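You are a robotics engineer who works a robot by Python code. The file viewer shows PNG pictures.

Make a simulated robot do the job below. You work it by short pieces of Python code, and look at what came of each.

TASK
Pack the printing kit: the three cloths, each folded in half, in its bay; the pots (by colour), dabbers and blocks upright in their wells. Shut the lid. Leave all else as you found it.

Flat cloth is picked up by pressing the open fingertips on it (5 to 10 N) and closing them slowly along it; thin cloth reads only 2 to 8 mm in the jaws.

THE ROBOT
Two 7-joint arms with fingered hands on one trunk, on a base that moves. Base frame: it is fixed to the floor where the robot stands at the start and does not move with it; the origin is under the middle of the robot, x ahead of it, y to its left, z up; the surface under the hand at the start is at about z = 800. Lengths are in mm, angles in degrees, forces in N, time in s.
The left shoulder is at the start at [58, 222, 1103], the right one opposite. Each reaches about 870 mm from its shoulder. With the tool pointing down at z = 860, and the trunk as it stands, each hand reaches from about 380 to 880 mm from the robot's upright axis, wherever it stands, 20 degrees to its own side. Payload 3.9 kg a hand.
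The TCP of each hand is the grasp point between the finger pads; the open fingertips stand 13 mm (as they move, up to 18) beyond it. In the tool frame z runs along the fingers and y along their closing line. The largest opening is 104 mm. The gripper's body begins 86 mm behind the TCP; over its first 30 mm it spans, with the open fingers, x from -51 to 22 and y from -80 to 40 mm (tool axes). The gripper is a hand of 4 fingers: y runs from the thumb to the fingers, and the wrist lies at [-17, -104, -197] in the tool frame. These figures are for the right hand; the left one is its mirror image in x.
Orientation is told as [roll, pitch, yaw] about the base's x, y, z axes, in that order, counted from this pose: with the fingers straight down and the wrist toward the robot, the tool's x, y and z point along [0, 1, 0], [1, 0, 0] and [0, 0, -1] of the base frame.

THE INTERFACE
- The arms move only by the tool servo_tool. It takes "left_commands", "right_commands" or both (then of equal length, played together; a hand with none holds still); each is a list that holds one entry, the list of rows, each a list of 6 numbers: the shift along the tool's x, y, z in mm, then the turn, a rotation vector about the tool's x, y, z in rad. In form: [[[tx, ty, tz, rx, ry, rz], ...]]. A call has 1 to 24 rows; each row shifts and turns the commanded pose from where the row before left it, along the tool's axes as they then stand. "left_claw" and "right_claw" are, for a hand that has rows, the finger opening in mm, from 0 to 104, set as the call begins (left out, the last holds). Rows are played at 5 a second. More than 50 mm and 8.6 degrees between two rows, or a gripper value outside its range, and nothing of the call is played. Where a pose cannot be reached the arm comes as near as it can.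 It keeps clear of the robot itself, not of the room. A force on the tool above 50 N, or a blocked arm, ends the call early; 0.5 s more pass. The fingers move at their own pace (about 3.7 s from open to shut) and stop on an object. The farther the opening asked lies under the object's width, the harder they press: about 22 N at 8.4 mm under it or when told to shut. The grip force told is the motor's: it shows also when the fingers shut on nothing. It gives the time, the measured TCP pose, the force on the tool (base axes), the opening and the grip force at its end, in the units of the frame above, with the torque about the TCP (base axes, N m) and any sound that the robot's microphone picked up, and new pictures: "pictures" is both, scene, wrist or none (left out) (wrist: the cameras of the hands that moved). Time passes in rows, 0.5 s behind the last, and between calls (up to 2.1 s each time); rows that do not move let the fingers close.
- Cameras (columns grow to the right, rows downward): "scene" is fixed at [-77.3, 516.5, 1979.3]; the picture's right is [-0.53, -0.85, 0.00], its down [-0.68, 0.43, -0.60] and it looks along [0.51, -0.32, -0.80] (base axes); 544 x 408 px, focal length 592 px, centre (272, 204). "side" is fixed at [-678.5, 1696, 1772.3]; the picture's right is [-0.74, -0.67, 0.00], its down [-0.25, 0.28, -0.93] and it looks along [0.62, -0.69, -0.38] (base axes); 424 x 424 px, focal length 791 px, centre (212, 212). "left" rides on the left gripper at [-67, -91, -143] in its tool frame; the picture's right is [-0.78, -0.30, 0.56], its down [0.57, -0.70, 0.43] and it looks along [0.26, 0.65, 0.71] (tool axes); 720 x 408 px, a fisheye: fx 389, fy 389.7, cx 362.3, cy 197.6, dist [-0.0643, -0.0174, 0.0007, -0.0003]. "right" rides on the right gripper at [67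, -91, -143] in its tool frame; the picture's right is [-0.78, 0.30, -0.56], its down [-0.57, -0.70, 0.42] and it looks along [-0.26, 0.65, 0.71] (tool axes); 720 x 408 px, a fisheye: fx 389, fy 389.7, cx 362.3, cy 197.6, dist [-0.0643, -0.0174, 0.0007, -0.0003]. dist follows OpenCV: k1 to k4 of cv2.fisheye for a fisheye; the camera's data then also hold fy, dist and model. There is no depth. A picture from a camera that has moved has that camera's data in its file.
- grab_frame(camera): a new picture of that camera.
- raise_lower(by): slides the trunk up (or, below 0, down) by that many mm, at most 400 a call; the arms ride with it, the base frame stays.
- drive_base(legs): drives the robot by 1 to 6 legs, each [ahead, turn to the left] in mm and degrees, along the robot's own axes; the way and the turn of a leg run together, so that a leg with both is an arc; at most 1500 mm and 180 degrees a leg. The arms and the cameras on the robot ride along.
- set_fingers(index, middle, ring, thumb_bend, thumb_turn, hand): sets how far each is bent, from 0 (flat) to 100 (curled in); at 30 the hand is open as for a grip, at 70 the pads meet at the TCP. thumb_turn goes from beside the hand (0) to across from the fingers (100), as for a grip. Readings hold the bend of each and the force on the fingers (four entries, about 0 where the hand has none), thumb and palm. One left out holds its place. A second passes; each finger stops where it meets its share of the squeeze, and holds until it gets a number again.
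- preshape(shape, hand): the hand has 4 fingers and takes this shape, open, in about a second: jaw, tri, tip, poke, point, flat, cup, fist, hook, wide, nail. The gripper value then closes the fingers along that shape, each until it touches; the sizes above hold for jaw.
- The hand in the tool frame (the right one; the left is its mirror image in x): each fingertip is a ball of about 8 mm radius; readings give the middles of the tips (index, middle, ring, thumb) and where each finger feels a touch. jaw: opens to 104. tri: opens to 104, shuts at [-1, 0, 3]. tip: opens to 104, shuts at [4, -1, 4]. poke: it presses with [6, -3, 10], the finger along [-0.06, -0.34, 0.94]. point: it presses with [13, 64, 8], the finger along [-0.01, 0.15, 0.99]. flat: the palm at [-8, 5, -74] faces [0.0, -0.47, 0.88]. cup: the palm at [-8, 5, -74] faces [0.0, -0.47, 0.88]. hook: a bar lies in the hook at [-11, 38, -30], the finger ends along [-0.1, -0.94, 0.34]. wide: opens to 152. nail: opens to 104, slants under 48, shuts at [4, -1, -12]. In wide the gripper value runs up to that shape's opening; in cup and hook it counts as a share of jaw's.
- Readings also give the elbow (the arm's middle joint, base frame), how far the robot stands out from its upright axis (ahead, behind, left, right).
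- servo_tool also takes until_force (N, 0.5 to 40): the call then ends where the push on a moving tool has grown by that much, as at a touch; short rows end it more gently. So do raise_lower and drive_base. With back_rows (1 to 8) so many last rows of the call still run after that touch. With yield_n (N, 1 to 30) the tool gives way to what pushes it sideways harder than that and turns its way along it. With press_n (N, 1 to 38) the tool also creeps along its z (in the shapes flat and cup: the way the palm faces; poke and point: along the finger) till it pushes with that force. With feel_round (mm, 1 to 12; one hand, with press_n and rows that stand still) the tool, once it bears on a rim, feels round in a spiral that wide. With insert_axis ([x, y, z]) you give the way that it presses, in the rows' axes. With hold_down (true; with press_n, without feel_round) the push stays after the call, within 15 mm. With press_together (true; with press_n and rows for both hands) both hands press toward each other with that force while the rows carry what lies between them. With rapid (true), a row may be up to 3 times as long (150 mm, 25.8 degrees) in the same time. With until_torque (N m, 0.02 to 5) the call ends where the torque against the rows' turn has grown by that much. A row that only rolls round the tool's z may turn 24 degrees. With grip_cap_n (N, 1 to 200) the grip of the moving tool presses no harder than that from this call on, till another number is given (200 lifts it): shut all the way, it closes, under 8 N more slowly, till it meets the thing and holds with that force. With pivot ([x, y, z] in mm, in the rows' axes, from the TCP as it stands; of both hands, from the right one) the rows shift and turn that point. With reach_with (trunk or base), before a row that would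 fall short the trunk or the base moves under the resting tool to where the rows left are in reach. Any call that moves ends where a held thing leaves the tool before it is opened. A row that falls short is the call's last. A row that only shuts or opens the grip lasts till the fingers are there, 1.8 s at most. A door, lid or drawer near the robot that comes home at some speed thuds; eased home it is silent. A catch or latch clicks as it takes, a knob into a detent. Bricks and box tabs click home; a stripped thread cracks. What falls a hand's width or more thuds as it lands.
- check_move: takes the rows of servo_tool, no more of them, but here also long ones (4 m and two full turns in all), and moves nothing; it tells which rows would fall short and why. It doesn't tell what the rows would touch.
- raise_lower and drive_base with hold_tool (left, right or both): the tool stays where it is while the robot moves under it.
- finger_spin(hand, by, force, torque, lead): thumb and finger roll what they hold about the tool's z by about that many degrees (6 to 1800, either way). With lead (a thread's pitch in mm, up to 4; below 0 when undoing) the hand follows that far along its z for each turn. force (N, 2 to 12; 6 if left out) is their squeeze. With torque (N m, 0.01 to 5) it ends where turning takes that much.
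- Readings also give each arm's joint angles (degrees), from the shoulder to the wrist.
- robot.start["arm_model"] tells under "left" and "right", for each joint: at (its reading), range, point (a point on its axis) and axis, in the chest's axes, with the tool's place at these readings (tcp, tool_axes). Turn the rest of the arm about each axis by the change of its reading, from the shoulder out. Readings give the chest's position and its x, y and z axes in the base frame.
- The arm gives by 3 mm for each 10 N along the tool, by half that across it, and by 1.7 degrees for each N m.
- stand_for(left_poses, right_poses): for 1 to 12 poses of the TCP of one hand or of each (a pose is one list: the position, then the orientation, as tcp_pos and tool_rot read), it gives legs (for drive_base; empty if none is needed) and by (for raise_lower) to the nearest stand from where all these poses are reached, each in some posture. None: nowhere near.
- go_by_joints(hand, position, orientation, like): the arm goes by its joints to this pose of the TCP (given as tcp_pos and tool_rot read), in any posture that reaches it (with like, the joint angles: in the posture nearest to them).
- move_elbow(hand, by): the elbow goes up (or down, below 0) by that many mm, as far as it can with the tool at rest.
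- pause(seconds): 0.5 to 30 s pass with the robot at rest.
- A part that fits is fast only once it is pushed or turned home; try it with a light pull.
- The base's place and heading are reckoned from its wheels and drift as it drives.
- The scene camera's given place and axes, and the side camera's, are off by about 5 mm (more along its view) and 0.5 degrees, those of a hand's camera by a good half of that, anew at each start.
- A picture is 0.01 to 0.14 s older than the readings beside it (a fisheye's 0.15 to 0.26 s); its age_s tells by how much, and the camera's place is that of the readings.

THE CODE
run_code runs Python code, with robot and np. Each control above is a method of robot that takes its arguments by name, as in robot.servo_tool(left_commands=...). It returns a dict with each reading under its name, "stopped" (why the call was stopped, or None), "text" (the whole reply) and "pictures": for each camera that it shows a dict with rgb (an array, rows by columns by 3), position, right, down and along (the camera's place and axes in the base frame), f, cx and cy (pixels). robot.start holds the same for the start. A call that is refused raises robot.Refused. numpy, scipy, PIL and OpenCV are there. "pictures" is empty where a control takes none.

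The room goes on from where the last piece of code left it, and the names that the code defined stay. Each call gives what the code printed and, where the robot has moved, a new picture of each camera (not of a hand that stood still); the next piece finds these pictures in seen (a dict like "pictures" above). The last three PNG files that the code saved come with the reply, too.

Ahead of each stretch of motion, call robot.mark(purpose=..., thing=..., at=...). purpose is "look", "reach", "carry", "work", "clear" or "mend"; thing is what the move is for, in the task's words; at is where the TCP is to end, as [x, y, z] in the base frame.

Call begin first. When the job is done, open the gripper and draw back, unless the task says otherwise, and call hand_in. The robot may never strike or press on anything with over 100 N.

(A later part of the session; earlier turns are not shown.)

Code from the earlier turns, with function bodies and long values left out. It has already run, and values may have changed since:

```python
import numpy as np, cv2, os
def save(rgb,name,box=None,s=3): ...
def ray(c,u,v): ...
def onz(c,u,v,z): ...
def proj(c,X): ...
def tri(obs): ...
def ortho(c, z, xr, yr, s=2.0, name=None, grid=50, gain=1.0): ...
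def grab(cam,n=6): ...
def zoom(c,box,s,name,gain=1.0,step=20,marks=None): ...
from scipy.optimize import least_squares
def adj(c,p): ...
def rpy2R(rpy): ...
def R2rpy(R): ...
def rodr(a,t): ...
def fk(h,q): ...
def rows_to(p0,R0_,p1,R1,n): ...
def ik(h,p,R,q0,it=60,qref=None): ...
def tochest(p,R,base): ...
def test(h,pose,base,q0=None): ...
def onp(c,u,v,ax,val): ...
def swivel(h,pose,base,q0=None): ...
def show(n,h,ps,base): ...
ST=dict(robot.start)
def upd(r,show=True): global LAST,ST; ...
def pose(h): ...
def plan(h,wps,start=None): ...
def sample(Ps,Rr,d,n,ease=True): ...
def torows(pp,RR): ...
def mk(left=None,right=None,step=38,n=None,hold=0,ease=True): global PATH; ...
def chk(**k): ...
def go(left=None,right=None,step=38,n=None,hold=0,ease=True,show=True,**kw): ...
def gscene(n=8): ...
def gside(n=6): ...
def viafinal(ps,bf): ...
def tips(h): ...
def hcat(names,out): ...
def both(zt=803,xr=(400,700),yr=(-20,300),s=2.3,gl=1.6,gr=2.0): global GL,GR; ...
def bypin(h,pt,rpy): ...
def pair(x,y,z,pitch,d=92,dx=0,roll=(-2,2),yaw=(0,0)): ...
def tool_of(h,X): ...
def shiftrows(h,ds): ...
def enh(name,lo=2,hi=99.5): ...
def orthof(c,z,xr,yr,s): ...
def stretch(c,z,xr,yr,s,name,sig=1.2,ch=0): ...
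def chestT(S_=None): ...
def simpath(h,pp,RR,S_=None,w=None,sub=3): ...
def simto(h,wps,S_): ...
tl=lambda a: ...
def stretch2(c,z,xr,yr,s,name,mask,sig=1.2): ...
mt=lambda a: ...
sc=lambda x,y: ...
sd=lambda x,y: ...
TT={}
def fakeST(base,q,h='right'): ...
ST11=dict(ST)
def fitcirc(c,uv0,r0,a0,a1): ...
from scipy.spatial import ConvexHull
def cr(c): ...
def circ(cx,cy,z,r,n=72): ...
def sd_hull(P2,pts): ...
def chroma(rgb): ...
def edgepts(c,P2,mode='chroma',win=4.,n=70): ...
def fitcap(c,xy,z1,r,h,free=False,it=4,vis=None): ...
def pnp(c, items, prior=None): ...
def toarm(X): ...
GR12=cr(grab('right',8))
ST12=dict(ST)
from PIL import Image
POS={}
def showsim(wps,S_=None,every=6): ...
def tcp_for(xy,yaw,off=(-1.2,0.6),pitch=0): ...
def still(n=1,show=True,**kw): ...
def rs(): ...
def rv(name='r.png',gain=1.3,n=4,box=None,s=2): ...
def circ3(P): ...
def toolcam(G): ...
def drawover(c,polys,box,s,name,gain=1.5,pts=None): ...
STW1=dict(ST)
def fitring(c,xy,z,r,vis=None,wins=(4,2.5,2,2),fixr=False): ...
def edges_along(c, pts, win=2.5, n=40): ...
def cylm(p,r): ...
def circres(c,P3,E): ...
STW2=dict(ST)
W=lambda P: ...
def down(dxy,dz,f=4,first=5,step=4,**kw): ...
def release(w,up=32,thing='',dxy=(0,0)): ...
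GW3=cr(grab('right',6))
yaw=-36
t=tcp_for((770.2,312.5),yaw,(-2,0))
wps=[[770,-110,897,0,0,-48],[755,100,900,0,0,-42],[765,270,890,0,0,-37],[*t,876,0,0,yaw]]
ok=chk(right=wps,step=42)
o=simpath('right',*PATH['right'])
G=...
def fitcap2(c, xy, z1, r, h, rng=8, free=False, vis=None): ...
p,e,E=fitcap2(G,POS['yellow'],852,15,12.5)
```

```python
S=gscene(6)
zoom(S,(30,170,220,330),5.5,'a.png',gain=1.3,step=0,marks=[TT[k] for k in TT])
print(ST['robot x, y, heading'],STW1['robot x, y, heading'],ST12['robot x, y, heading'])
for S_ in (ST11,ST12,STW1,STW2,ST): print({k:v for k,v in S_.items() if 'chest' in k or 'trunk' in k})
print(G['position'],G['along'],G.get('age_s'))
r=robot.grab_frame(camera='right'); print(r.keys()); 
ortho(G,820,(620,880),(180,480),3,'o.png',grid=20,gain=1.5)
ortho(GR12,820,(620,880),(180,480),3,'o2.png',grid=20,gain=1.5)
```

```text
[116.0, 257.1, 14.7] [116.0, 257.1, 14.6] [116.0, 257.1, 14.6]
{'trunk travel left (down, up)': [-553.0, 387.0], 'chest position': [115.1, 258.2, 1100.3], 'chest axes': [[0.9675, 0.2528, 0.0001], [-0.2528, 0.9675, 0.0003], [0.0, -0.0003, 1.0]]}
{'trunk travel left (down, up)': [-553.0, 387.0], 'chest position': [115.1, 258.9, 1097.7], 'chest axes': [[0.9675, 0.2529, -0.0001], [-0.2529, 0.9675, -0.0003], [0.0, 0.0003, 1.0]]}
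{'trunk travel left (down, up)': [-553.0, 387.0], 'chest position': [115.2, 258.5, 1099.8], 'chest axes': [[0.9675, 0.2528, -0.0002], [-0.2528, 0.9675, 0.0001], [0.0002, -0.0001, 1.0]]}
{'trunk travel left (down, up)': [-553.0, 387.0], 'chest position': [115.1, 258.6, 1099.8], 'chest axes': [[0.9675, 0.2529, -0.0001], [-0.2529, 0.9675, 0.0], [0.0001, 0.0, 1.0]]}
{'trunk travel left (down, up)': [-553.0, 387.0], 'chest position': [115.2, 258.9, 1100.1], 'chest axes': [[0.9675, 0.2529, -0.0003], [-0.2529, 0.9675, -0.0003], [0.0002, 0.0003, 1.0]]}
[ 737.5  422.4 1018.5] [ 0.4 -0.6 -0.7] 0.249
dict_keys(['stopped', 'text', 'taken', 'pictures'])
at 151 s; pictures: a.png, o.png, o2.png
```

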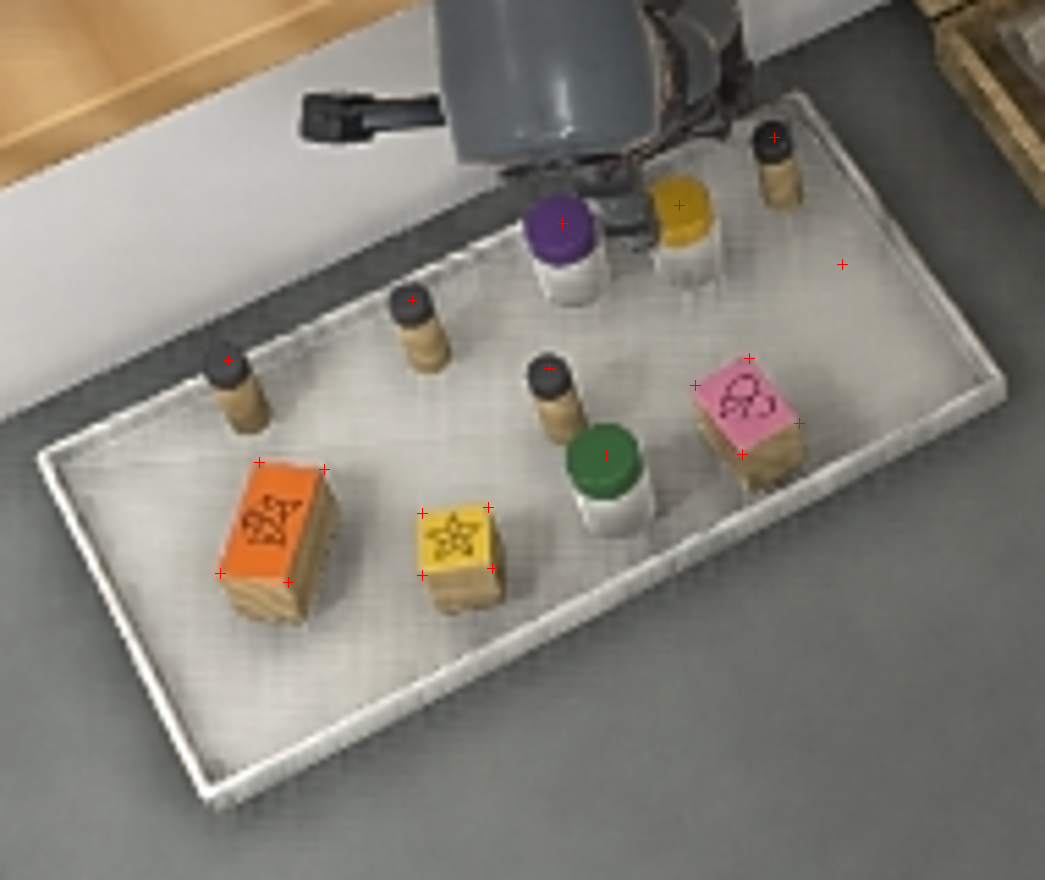

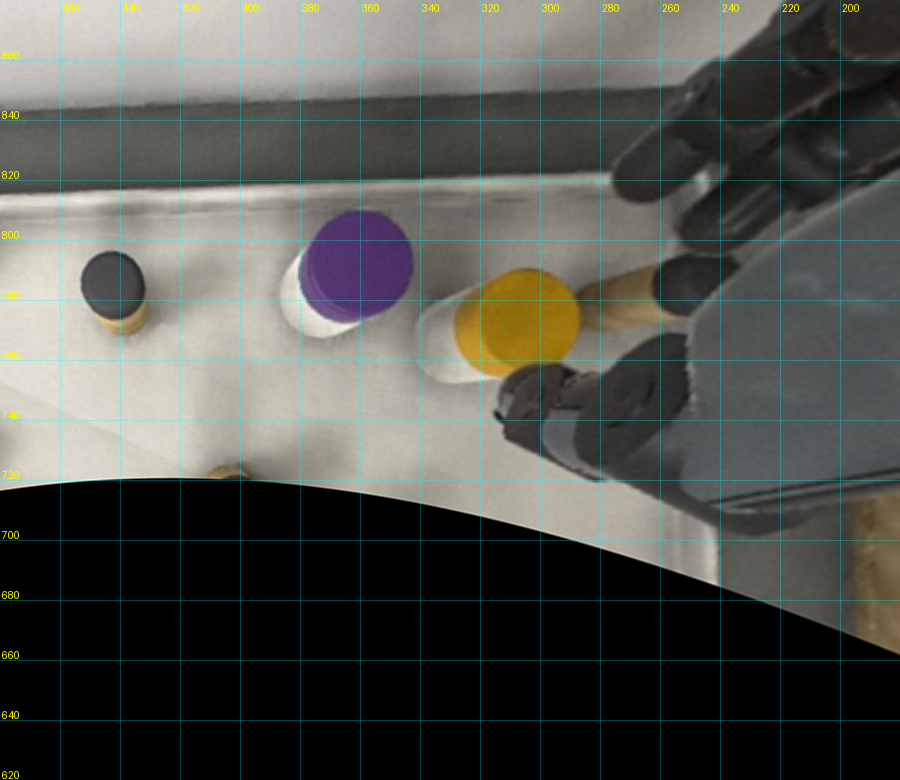

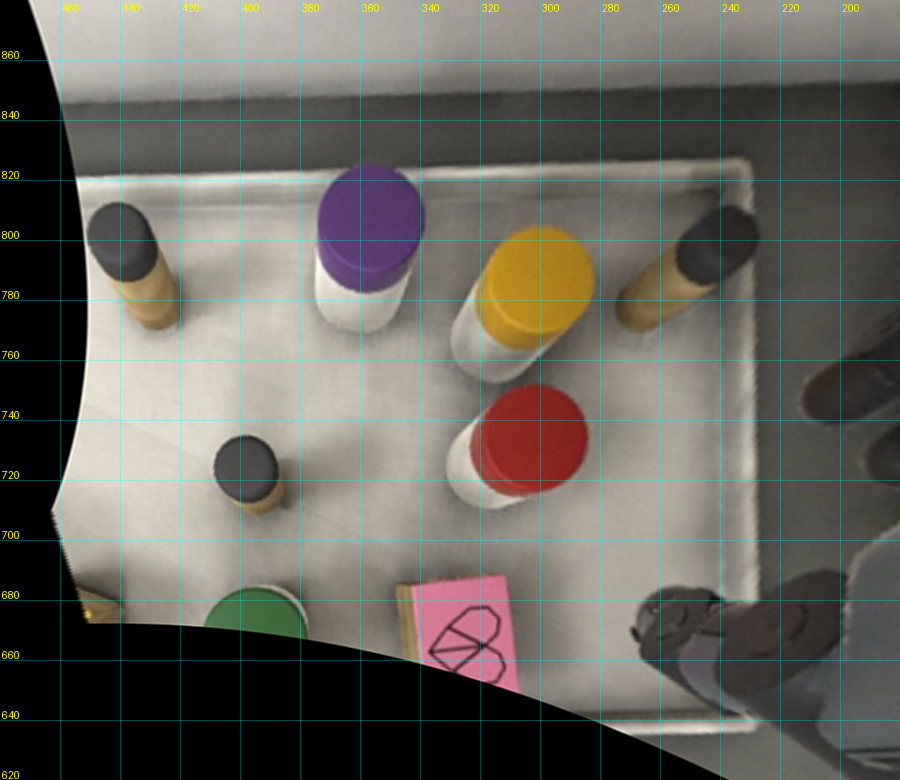

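```python
def pick(xy,yaw,z,w,cap=12,off=(-2.5,-0.8),pitch=0):
    t=tcp_for(xy,yaw,off,pitch); p,R=pose('right')
    zm=max(p[2]-9,z+21) if np.linalg.norm(t-p[:2])>3 else (p[2]+z)/2
    go(right=[[*t,zm,0,pitch,yaw],[*t,z,0,pitch,yaw]],step=12,show=False)
    print('at',ST['right_tcp_pos'],ST['right_wrist_force'],ST['right_finger forces'])
    if max(ST['right_finger forces'])>1.0 or abs(ST['right_wrist_force'][2])>3: print('TOUCHING'); return False
    still(1,show=False,right_claw=w,grip_cap_n=cap); rs(); return True
pick((767.6,322.3),-36,845,15)
G=rv(gain=1.5,box=(200,180,480,408),s=4)
```

```text
at [770.0, 323.1, 844.7] [0.0, -0.2, 0.0] [0.0, 0.1, 0.1, 0.1, 0.0, 0.0]
t 153.3 tcp [769.9, 323.3, 844.7] [0.1, 0.0, -35.7] F [-0.1, -0.2, 0.0] T [0.04, -0.03, 0.02] w 24.1 gf 5.7 
  ff [0.1, 3.2, 0.1, 0.0, 3.5, 0.0] tips [[8.0, 16.0, 2.6], [-10.9, 20.7, 4.2], [-29.6, -6.4, -60.0], [1.1, -17.9, 2.0]] 
  touch [None, [-12.2, 15.0, 4.1], None, [-2.5, -12.4, 2.7]] q [89.0, 39.0, -87.5, 71.8, -116.8, 86.4, -75.7] elb [547.8, 66.9, 1140.1] stopped None
at 153 s; pictures: scene, right, side, r.png
```

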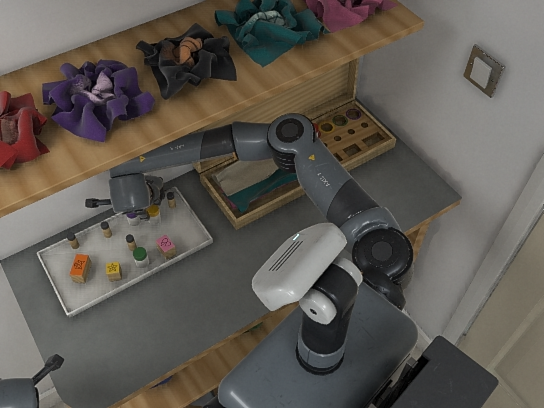

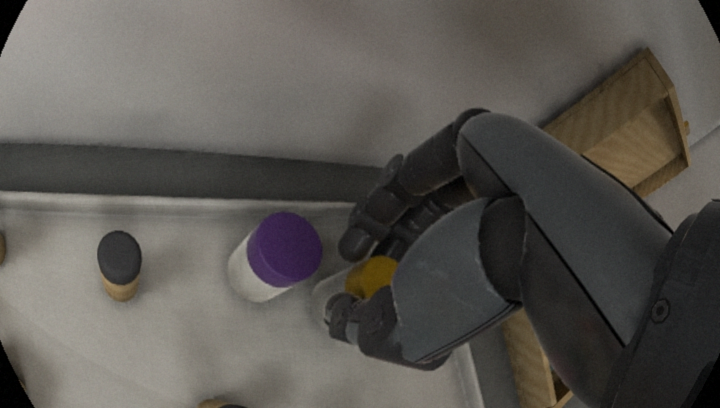

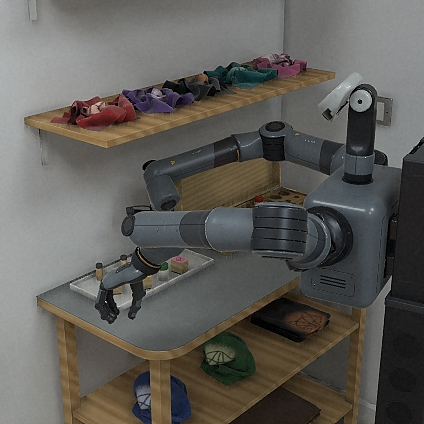

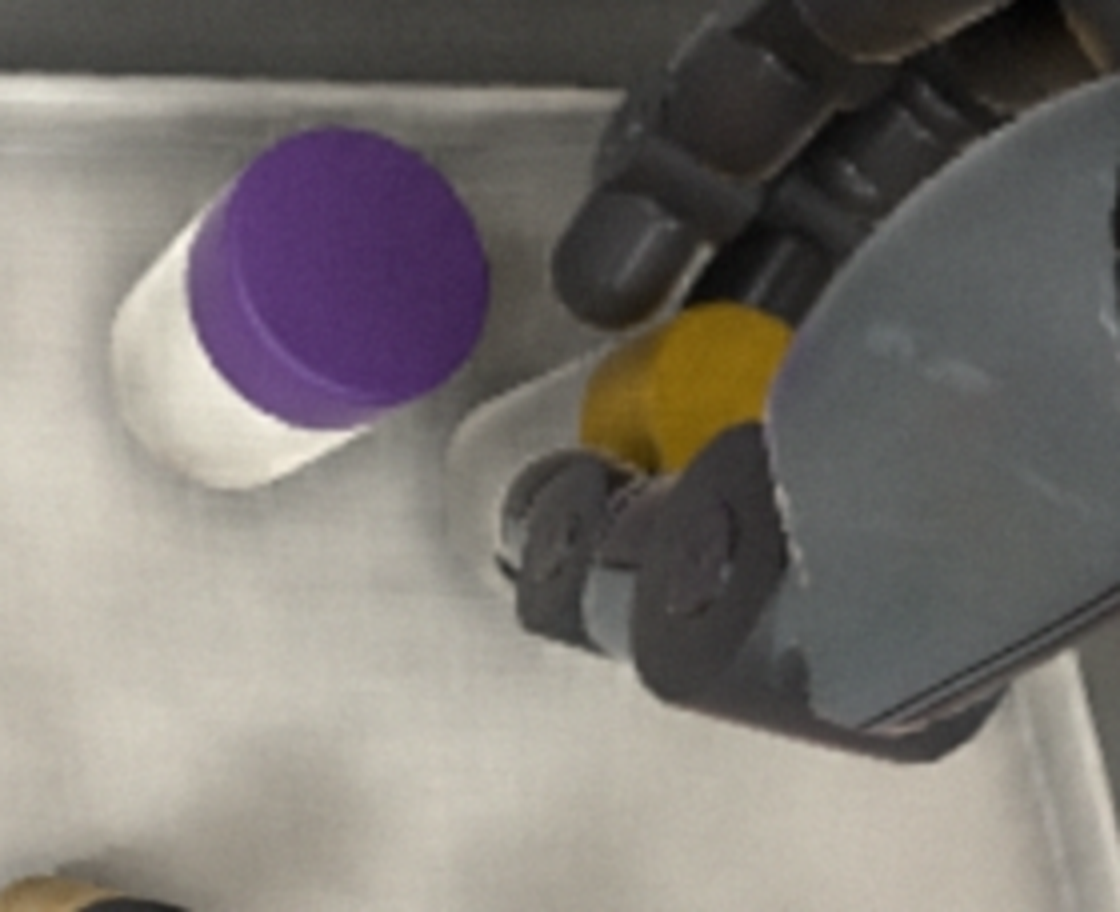

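```python
G=cr(grab('right',6))
for k in ('purple','d3'):
    r,h=(15,12.5) if k[0]!='d' else (9,9.5)
    p,e,E=fitcap2(G,POS[k],851,r,h,free=True,rng=11); print(k,np.round(p,1),round(e,2))
CT=toolcam(G)
Et=edges_along(G,[(366,259),(373,256.5),(381,255.5),(390,257.5),(397,262)]); Ec=edges_along(G,[(354,268),(348,273),(345.5,281),(346,290)])
Eb=edges_along(G,[(346,270),(335,274.5),(322,280.5),(314,288),(311.5,298),(313,310),(319,321)])
def fitheld(c,Et,Ec,Eb,zt,x0=(-3,0),r1=15,r2=15.5,h=12.5,L=43.5):
    def res(p):
        x,y,ax,ay=p
        cc=lambda d,r:circ(x+ax*d,y+ay*d,zt+d,r)
        return np.r_[circres(c,cc(0,r1),Et),circres(c,cc(h,r1),Ec),circres(c,np.vstack([cc(h,r2),cc(L,r2)]),Eb)]
    s=least_squares(res,[*x0,0,0],loss='cauchy',f_scale=.5); return s.x,np.median(np.abs(s.fun))
x,e=fitheld(CT,Et,Ec,Eb,-6.8,(-11,0)); print(np.round(x,3),e)
p,R=pose('right'); print(W([[x[0],x[1],-6.8]]))
drawover(CT,[circ(x[0],x[1],-6.8,15),circ(x[0]+x[2]*43.5,x[1]+x[3]*43.5,36.7,15.5)],(270,210,430,360),6,'a.png',gain=1.6,pts=np.vstack([Et,Ec,Eb]))
```

```text
purple [783.7 358.8  15.   13.3] 0.22
d3 [778.1 430.3   9.1   8.6] 0.11
[-12.4   0.2   0.1  -0. ] 0.13939082184560903
[[762.8 313.1 851.5]]
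at 153 s; pictures: a.png
```

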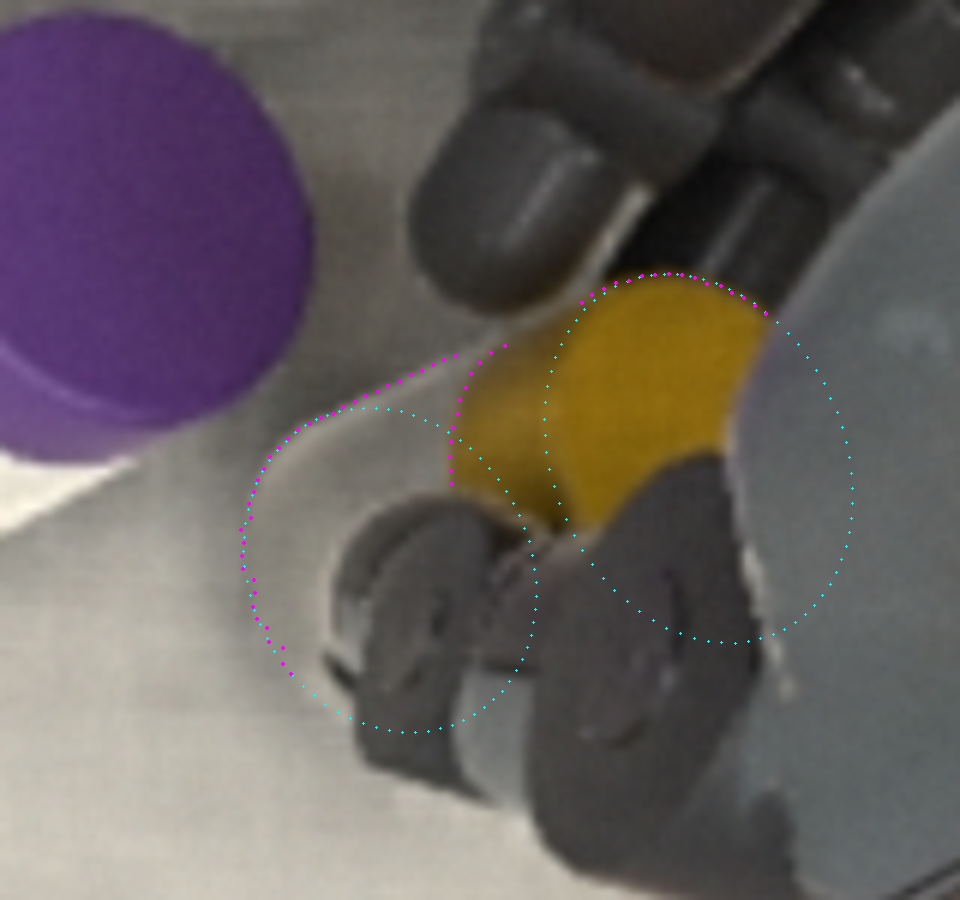

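```python
print([round(float(v),3) for v in x])
b=np.array([x[0]+x[2]*43.5,x[1]+x[3]*43.5]); print('base',b)
d=b-np.array([-3.0,-1.2]); print(d)
p,R=pose('right')
robot.mark(purpose='mend',thing='yellow pot',at=list(map(float,p+R@np.r_[d,0])))
upd(robot.servo_tool(right_commands=[[[0.]*6,[d[0]/2,d[1]/2,0,0,0,0],[d[0]/2,d[1]/2,0,0,0,0],[0.]*6]],right_claw=38),False); rs()
G=cr(grab('right',6)); p,e,E=fitcap2(G,(765,312),851.3,15,12.5,vis=lambda E:(E[:,1]<285)&(E[:,0]<388)); print(p,e,tool_of('right',[p[0],p[1],851.3]))
drawover(G,[circ(p[0],p[1],851.3,15),circ(p[0],p[1],807.8,15.5)],(270,210,430,360),6,'a.png',gain=1.6,pts=E)
```

```text
[-12.396, 0.218, 0.053, -0.009]
base [-10.1  -0.2]
[-7.1  1. ]
t 155.1 tcp [767.0, 316.1, 844.8] [0.1, 0.0, -35.7] F [-0.2, -0.2, -0.4] T [0.02, -0.06, 0.02] w 38.4 gf 0.1 
  ff [0.0, 0.0, 0.0, 0.0, 0.0, 0.0] tips [[9.4, 26.9, 4.3], [-11.9, 27.0, 3.9], [-29.2, -7.6, -54.0], [0.8, -26.6, 2.1]] 
  touch None q [88.9, 40.6, -87.7, 73.9, -116.9, 86.4, -75.1] elb [546.9, 60.1, 1141.1] stopped None
[761.5 311.6  15.   12.5] 0.31414198113720104 [-6.8 -1.8 -6.5]
at 155 s; pictures: scene, right, side, a.png
```

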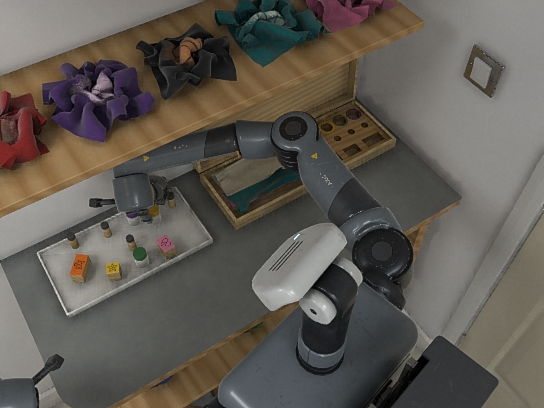

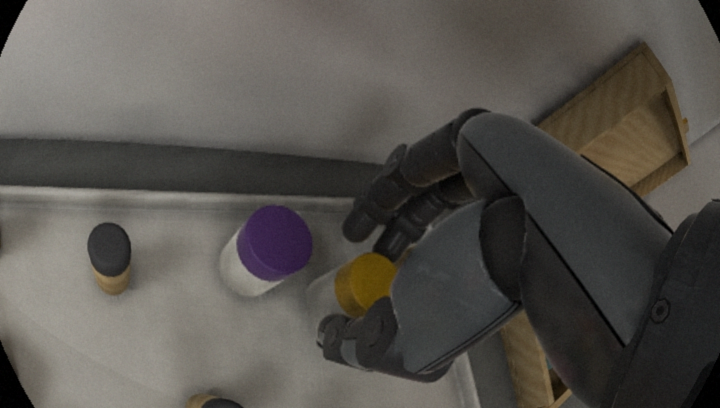

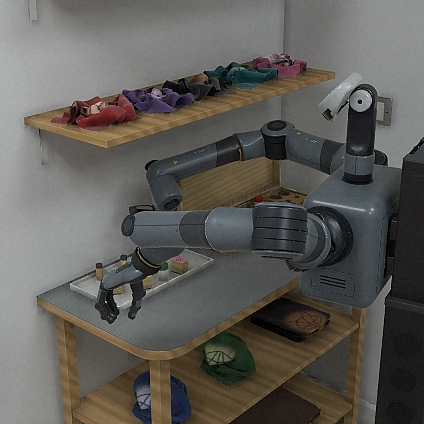

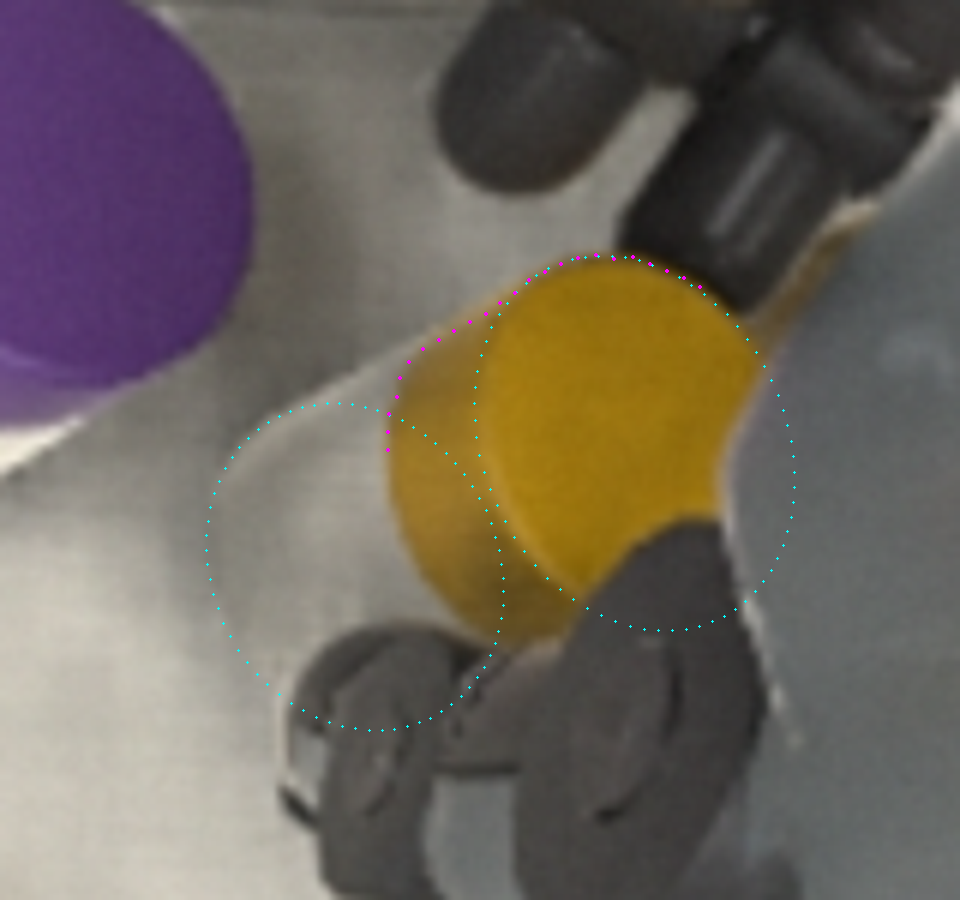

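```python
upd(robot.servo_tool(right_commands=[[[-3.8,-0.3,0,0,0,0],[0.]*6,[0.]*6,[0.]*6]],right_claw=15,grip_cap_n=12),False); rs()
def heldpot(G,zt,x0=(-3.3,-1.8),name='a.png',r1=15,r2=15.5,h=12.5,L=43.5,gain=1.8):
    c=toolcam(G); x=np.array([*x0,0,0],float)
    for it,win in enumerate((4,2.5,2)):
        cc=lambda d,r:circ(x[0]+x[2]*d,x[1]+x[3]*d,zt+d,r)
        Et,_=edgepts(c,proj(c,cc(0,r1)),win=win); ct=proj(c,np.array([x[0],x[1],zt]))
        Et=Et[(Et[:,1]<ct[1]-8)&(Et[:,0]>ct[0]-14)&(Et[:,0]<388)]
        Ec,_=edgepts(c,proj(c,cc(h,r1)),win=win); cm=proj(c,np.array([x[0],x[1],zt+h])); Ec=Ec[(Ec[:,0]<cm[0]-20)&(Ec[:,1]<297)]
        Eb,_=edgepts(c,proj(c,np.vstack([cc(h,r2),cc(L,r2)])),win=win); Eb=Eb[(Eb[:,0]<317)]
        x,e=fitheld(c,Et,Ec,Eb,zt,x[:2],r1,r2,h,L)
    drawover(c,[cc(0,r1),cc(L,r2)],(270,210,430,360),5,name,gain=gain,pts=np.vstack([Et,Ec,Eb]))
    base=np.array([x[0]+x[2]*L,x[1]+x[3]*L,zt+L])
    print('held: top',np.round(x[:2],1),'tilt deg',np.round(np.degrees(x[2:]),1),'base',np.round(base,1),'err',round(e,2)); return x,base
G=cr(grab('right',6)); x,base=heldpot(G,-6.6)
```

```text
t 156.4 tcp [764.1, 313.6, 844.9] [0.1, 0.0, -35.7] F [-0.2, -0.3, -0.2] T [0.04, -0.05, 0.03] w 26.6 gf 11.7 
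  ff [4.1, 4.7, 0.0, 0.0, 8.7, 0.1] tips [[9.4, 19.2, 2.5], [-10.2, 20.9, 3.3], [-30.0, -7.2, -60.1], [-0.2, -19.1, 2.4]] 
  touch [[5.8, 14.5, 3.0], [-9.1, 14.3, 2.3], None, [-1.0, -11.8, 2.2]] q [88.9, 41.2, -87.7, 75.0, -116.8, 86.6, -74.7] elb [546.9, 56.0, 1142.0] stopped None
held: top [-2.6  0.9] tilt deg [ 0.6 -2.3] base [-2.2 -0.8 36.9] err 0.35
at 156 s; pictures: scene, right, side, a.png
```

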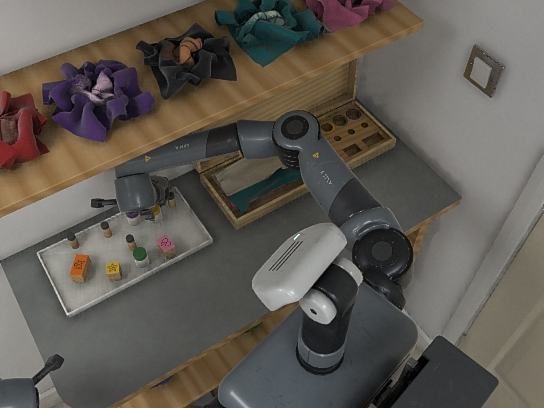

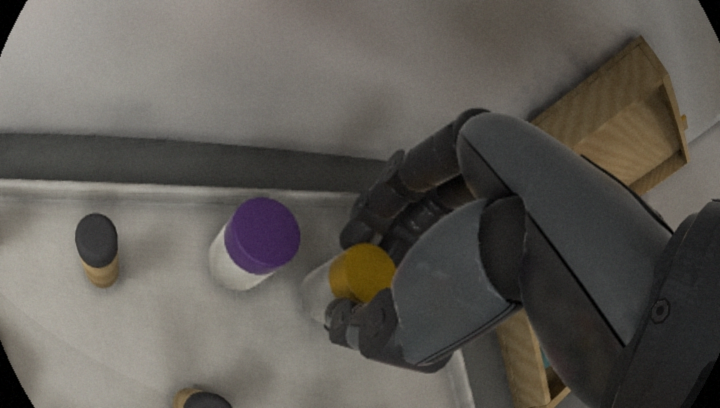

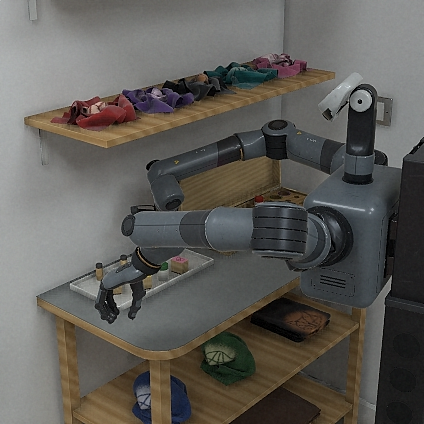

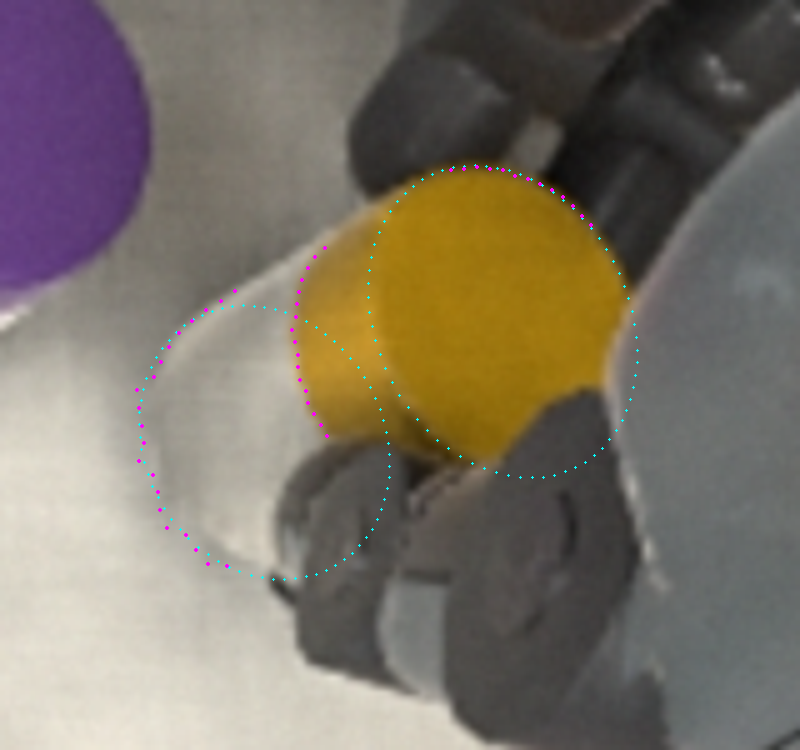

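```python
def carry(wps,thing,at,step=40,purpose='carry',**kw):
    ok=chk(right=wps,step=step)
    o=simpath('right',*PATH['right'])
    print('elbow min y',round(min(x[3][3][1] for x in o)),'max z',round(max(x[3][3][2] for x in o)),'max x',round(max(x[3][3][0] for x in o)),'fe max z',round(max(x[4][2] for x in o)),'q end',np.round(o[-1][0]))
    if ok:
        robot.mark(purpose=purpose,thing=thing,at=[float(v) for v in at])
        go(right=wps,step=step,show=False,**kw); rs()
    return ok
WELL={'red':np.array([790.3,-159.1])}
ub=np.array([np.sin(np.radians(2.2)),-np.cos(np.radians(2.2))]); vb=np.array([-ub[1],ub[0]])
for i,k in enumerate(['yellow','green','purple']): WELL[k]=WELL['red']+ub*45.8*(i+1)
print(WELL)
yaw=-50; t=tcp_for(WELL['yellow'],yaw,base[:2]); p,R=pose('right')
carry([[p[0],p[1],880,0,0,-36],[752,290,906,0,0,-37],[735,60,908,0,0,-44],[752,-180,902,0,0,-50],[*t,878,0,0,yaw]],'yellow pot',[*t,846])
```

```text
{'red': array([ 790.3, -159.1]), 'yellow': array([ 792.1, -204.9]), 'green': array([ 793.8, -250.6]), 'purple': array([ 795.6, -296.4])}
check: ['every row is in reach']
elbow min y -192 max z 1198 max x 546 fe max z 1141 q end [  78.   99.  -96.   76. -105.   57. -112.]
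t 160.4 tcp [793.1, -203.7, 878.3] [0.0, 0.0, -50.1] F [-0.1, -0.4, -0.6] T [0.06, -0.03, 0.02] w 26.4 gf 12.2 
  ff [4.1, 4.7, 0.1, 0.0, 8.7, 0.0] tips [[9.4, 19.2, 2.5], [-10.2, 20.9, 3.3], [-28.5, -5.1, -64.5], [-0.2, -19.1, 2.4]] 
  touch [[5.8, 15.3, 3.3], [-8.6, 15.0, 2.1], None, [-0.9, -11.2, 1.9]] q [78.1, 99.3, -95.1, 76.5, -105.3, 57.3, -111.3] elb [392.0, -178.9, 1184.2] stopped None
at 160 s; pictures: scene, right, side
```

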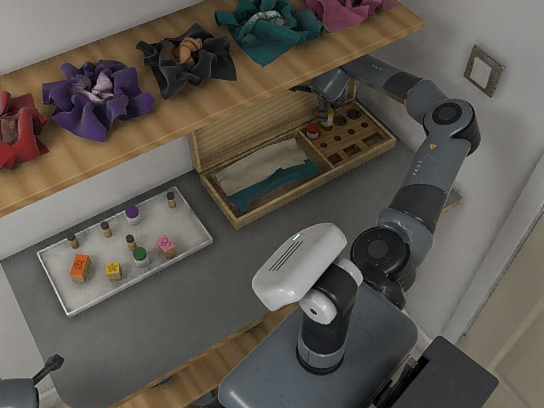

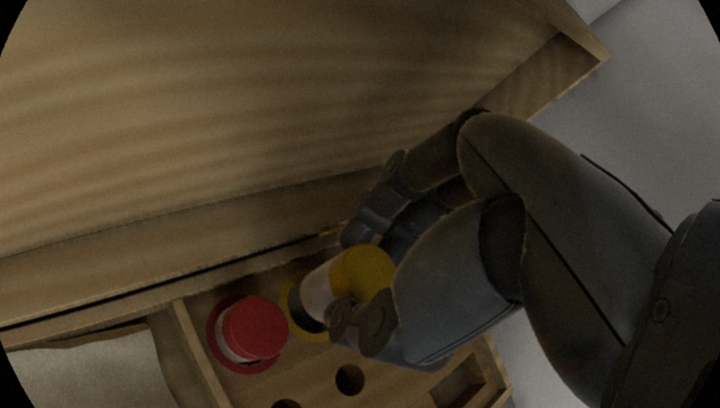

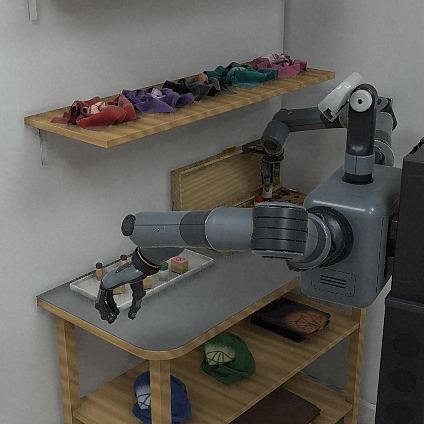

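```python
G=cr(grab('right',8)); x,base=heldpot(G,-6.6)
def ringfit(G,xy,z=828,ro=21.55,ri=16.55,vis=None,name='b.png',gain=2.2):
    p_=np.array(xy,float)
    for win in (4,2.5,2):
        Eo,_=edgepts(G,proj(G,circ(*p_,z,ro)),win=win,n=90); Eo=Eo[vis(Eo)]
        s=least_squares(lambda p:circres(G,circ(*p,z,ro),Eo),p_,loss='cauchy',f_scale=.5); p_=s.x
    drawover(G,[circ(*p_,z,ro),circ(*p_,z,ri)],(240,230,410,380),5,name,gain=gain,pts=Eo)
    print('ring',np.round(p_,1),len(Eo),np.median(np.abs(s.fun)).round(2)); return p_
w=ringfit(G,WELL['yellow'],vis=lambda E:((E[:,0]<300)|((E[:,1]>335)&(E[:,0]<322))))
p,R=pose('right'); print('base',W([base]),'tcp',p)
```

```text
held: top [-2.1  0.6] tilt deg [-0.6  0.7] base [-2.6  1.1 36.9] err 0.18
ring [ 789.7 -204.9] 44 0.21
base [[ 791.9 -206.2  841.4]] tcp [ 793.1 -203.7  878.3]
at 160 s; pictures: a.png, b.png
```

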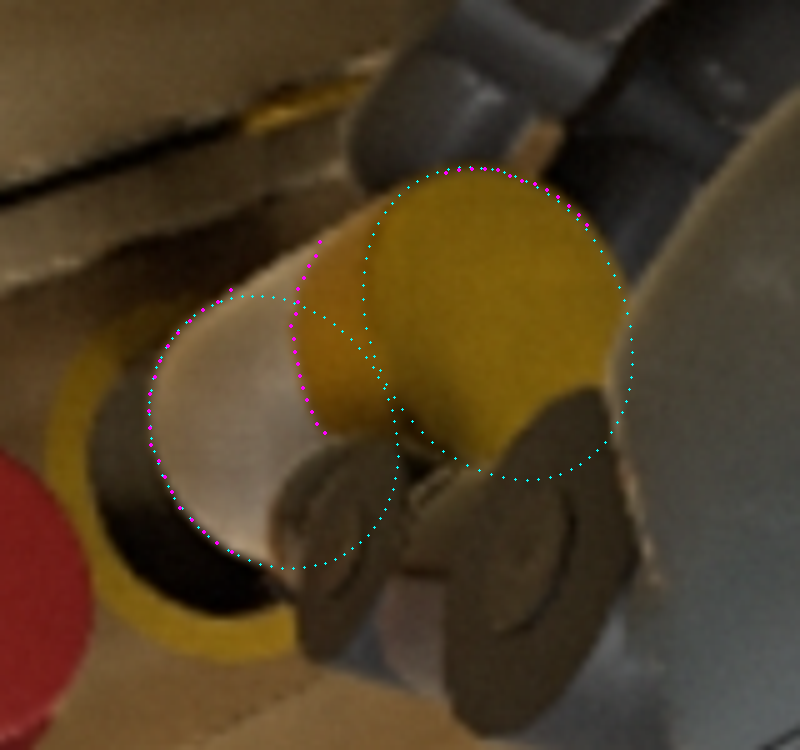

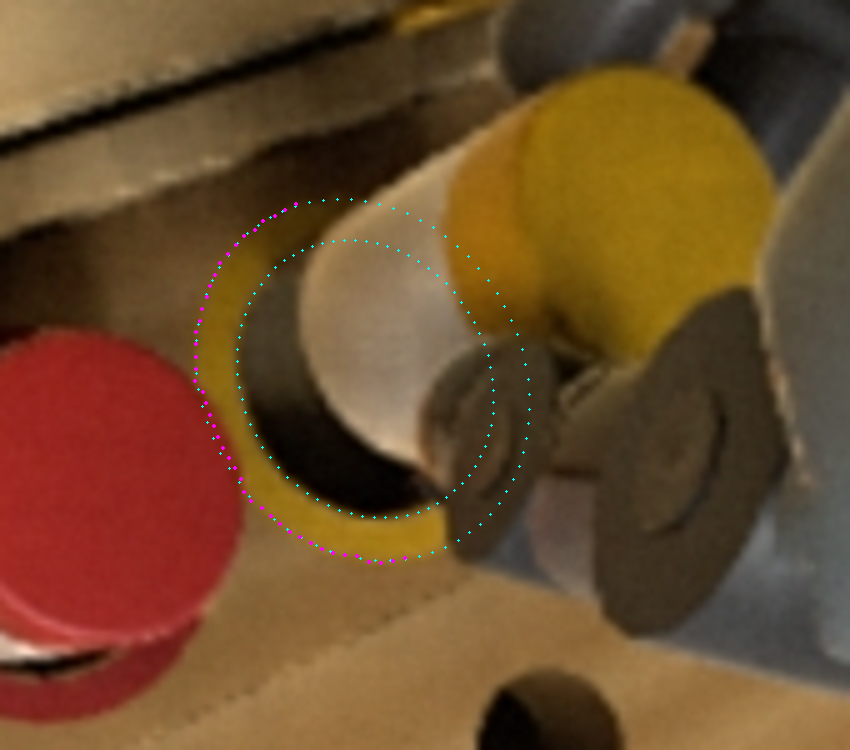

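```python
d=w-W([base])[0][:2]; print(d)
down(d,36); rs()
```

```text
[-2.1  1.3]
t 163.0 tcp [791.2, -202.7, 845.3] [0.0, -0.1, -50.1] F [-0.2, -0.3, 1.0] T [-0.01, -0.05, 0.02] w 25.6 gf 11.8 
  ff [4.2, 5.0, 0.0, 0.0, 8.8, 0.0] tips [[9.4, 19.2, 2.5], [-11.3, 19.9, 3.3], [-29.7, -3.9, -64.4], [-0.2, -19.1, 2.4]] 
  touch [[6.1, 14.8, 2.9], [-8.7, 14.8, 4.1], None, [-0.8, -11.4, 2.0]] q [74.9, 97.4, -95.9, 76.2, -106.6, 54.0, -108.0] elb [399.0, -177.0, 1175.2] stopped stopped in row 9 (right hand): the force on the tool changed by as much as was asked; the commanded pose now lies on the row's line, as far along as the tool got
  >> stopped in row 9 (right hand): the force on the tool changed by as much as was asked; the commanded pose now lies on the row's line, as far along as the tool got
at 163 s; pictures: scene, right, side
```

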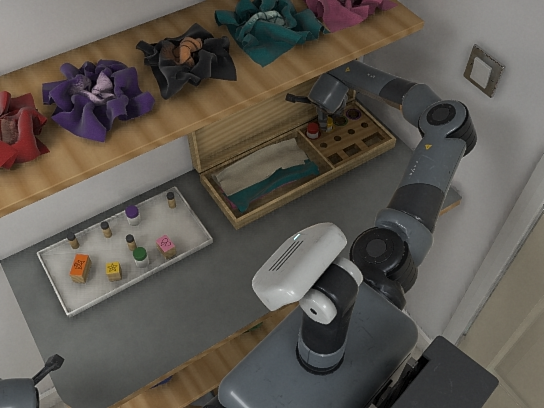

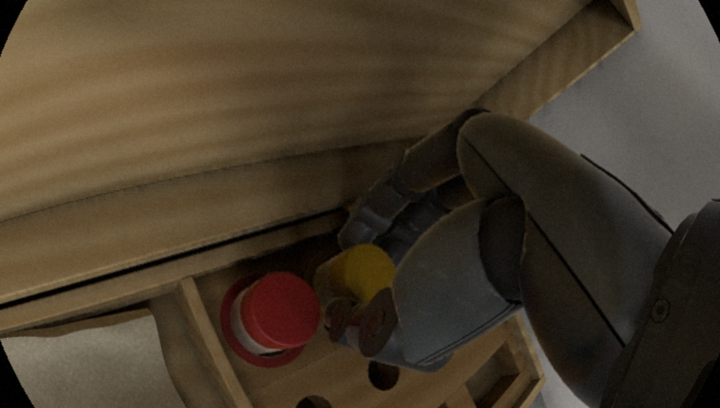

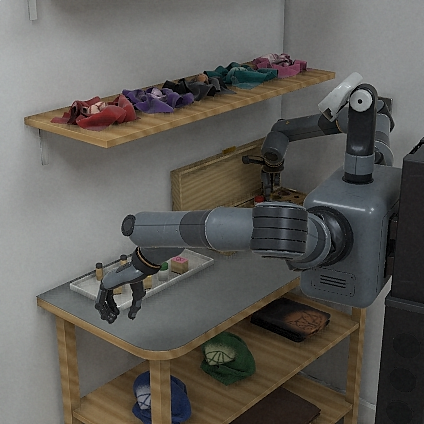

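```python
release(33,36,'yellow pot'); print(ST['right_tcp_pos'],ST['right_wrist_force'])
yaw=-40; t=tcp_for((665,391.5),yaw,(-2.8,-0.5))
carry([[760,-140,897,0,0,-48],[710,100,900,0,0,-44],[673,340,890,0,0,-41],[*t,876,0,0,yaw]],'green pot',[*t,845],purpose='reach',right_claw=44)
```

```text
[791.0, -202.7, 881.0] [-0.3, -0.2, -0.5]
check: ['every row is in reach']
elbow min y -186 max z 1195 max x 545 fe max z 1133 q end [  93.   30.  -84.   79. -113.  100.  -60.]
t 168.7 tcp [667.3, 393.1, 875.9] [0.0, 0.1, -40.2] F [0.1, -0.6, -0.1] T [0.08, 0.0, 0.04] w 40.9 gf 0.1 
  ff [0.0, 0.1, 0.0, 0.1, 0.0, 0.0] tips [[10.4, 29.6, 4.1], [-11.0, 29.7, 3.8], [-29.5, -6.6, -53.3], [0.9, -30.7, 2.6]] 
  touch None q [93.4, 30.5, -84.2, 78.7, -112.7, 100.5, -60.0] elb [543.1, 116.0, 1151.1] stopped None
at 169 s; pictures: scene, right, side
```

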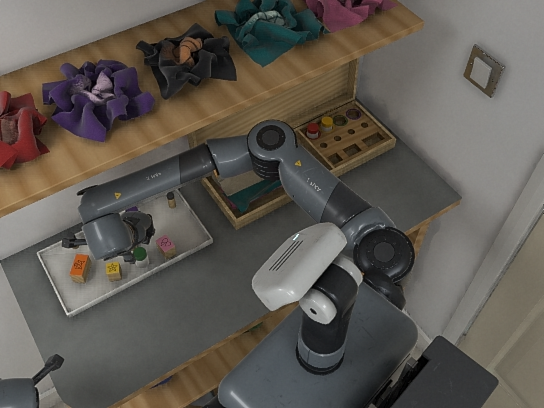

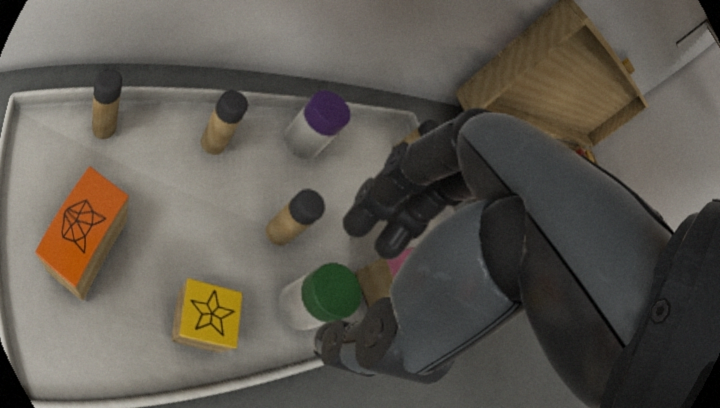

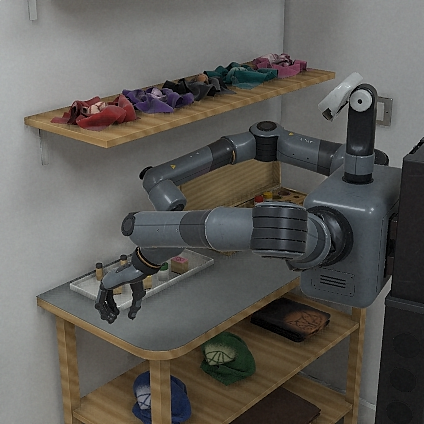

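```python
G=rv(gain=1.3,n=6,s=1.5)
for z in (849,851,853):
    p,e,E=fitcap2(G,(665,391.5),z,15,12.5,free=True); print(z,np.round(p,1),round(e,2))
p,e,E=fitcap2(G,(665,391.5),851.3,15,12.5); print(p,e,tool_of('right',[p[0],p[1],851.3])); PG=p[:2]
for k in ('purple','d2','d3'):
    r,h=(15,12.5) if k[0]!='d' else (9,9.5)
    q,e,E=fitcap2(G,POS[k],851.3,r,h,free=True); print(k,np.round(q,1),round(e,2))
GT3=G; STT3=dict(ST)
```

```text
849 [666.8 388.3  15.2  13. ] 0.25
851 [666.5 389.6  15.   12.9] 0.24
853 [666.2 391.   14.9  12.7] 0.25
[666.4 390.   15.   12.5] 0.26294617888586913 [-3.   1.4 24.6]
purple [787.  357.2  14.8  13.1] 0.14
d2 [716.  392.4   9.1   9.1] 0.12
d3 [781.7 428.7   9.1   9.2] 0.14
at 169 s; pictures: r.png
```

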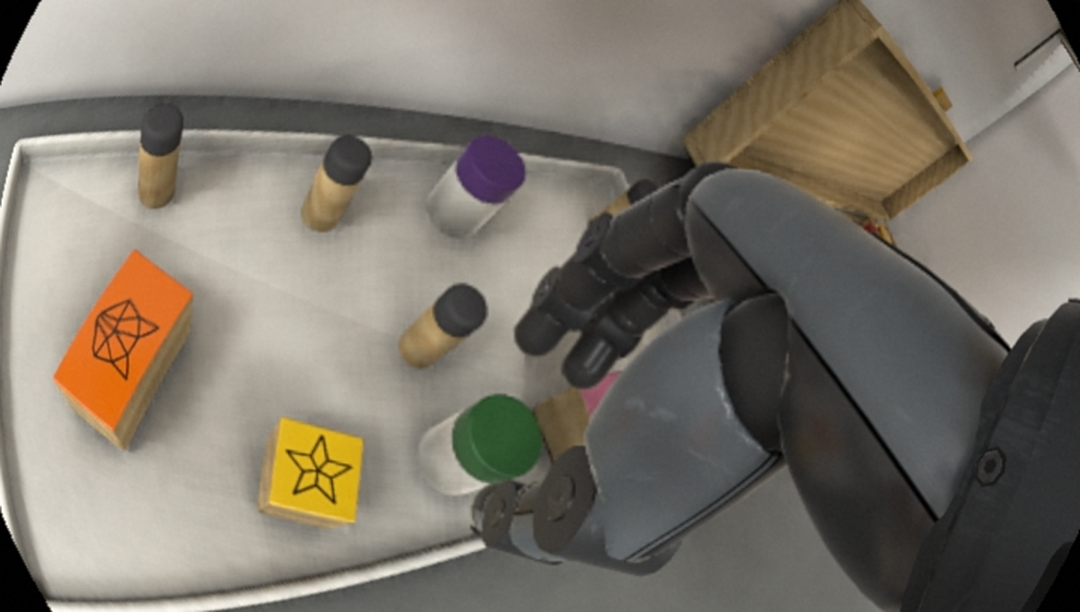

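```python
ok=pick(PG,-40,845,15,off=(-2.8,-0.5))
ff=ST['right_finger forces']
if ok and min(ff[0],ff[1],ff[4])>1.5:
    G=cr(grab('right',6)); x,base=heldpot(G,-6.4)
    WELL['yellow']=w.copy(); WELL['green']=w+ub*45.8-[0.8,0]
    c3=circ3(np.array(ST['right_fingertips'])[[0,1,3]])[0]; print(c3)
    yaw=-50; t=tcp_for(WELL['green'],yaw,c3+[-1.3,-0.7]); p,R=pose('right')
    carry([[p[0],p[1],885,0,0,-40],[670,360,908,0,0,-41],[705,70,908,0,0,-45],[752,-222,902,0,0,-50],[*t,878,0,0,yaw]],'green pot',[*t,846])
```

```text
at [668.0, 392.3, 845.1] [-0.2, -0.3, -0.2] [0.1, 0.0, 0.0, 0.0, 0.0, 0.0]
t 171.1 tcp [668.1, 392.2, 845.5] [-0.1, 0.1, -39.9] F [-0.2, -0.2, 0.1] T [0.03, -0.03, 0.02] w 24.9 gf 10.4 
  ff [4.2, 4.2, 0.1, 0.0, 8.2, 0.0] tips [[8.1, 19.5, 3.5], [-11.2, 20.3, 3.5], [-29.9, -6.5, -59.8], [-0.2, -19.4, 2.0]] 
  touch [[5.1, 15.1, 3.9], [-7.7, 15.3, 3.8], None, [-1.3, -12.9, 3.3]] q [91.1, 29.2, -85.9, 77.9, -114.4, 98.0, -59.0] elb [544.0, 118.0, 1136.8] stopped None
held: top [-3.1  0.7] tilt deg [ 1.3 -0.2] base [-2.1  0.6 37.1] err 0.2
[-2.3  1.4]
check: ['every row is in reach']
elbow min y -196 max z 1200 max x 544 fe max z 1141 q end [  76.  100.  -96.   70. -101.   53. -119.]
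t 175.7 tcp [794.9, -247.6, 878.7] [0.0, -0.2, -49.8] F [-0.1, -0.3, -0.7] T [0.01, -0.06, 0.02] w 25.3 gf 12.2 
  ff [4.4, 6.0, 0.0, 0.0, 10.0, 0.0] tips [[9.5, 19.3, 3.5], [-11.5, 20.3, 2.9], [-29.6, -5.0, -63.9], [-0.9, -20.3, 2.0]] 
  touch [[4.6, 15.2, 4.5], [-8.1, 15.9, 3.0], None, [0.0, -12.8, 3.5]] q [75.5, 99.9, -95.3, 70.1, -100.7, 52.9, -118.9] elb [388.1, -180.9, 1180.9] stopped None
at 176 s; pictures: scene, right, side, a.png
```

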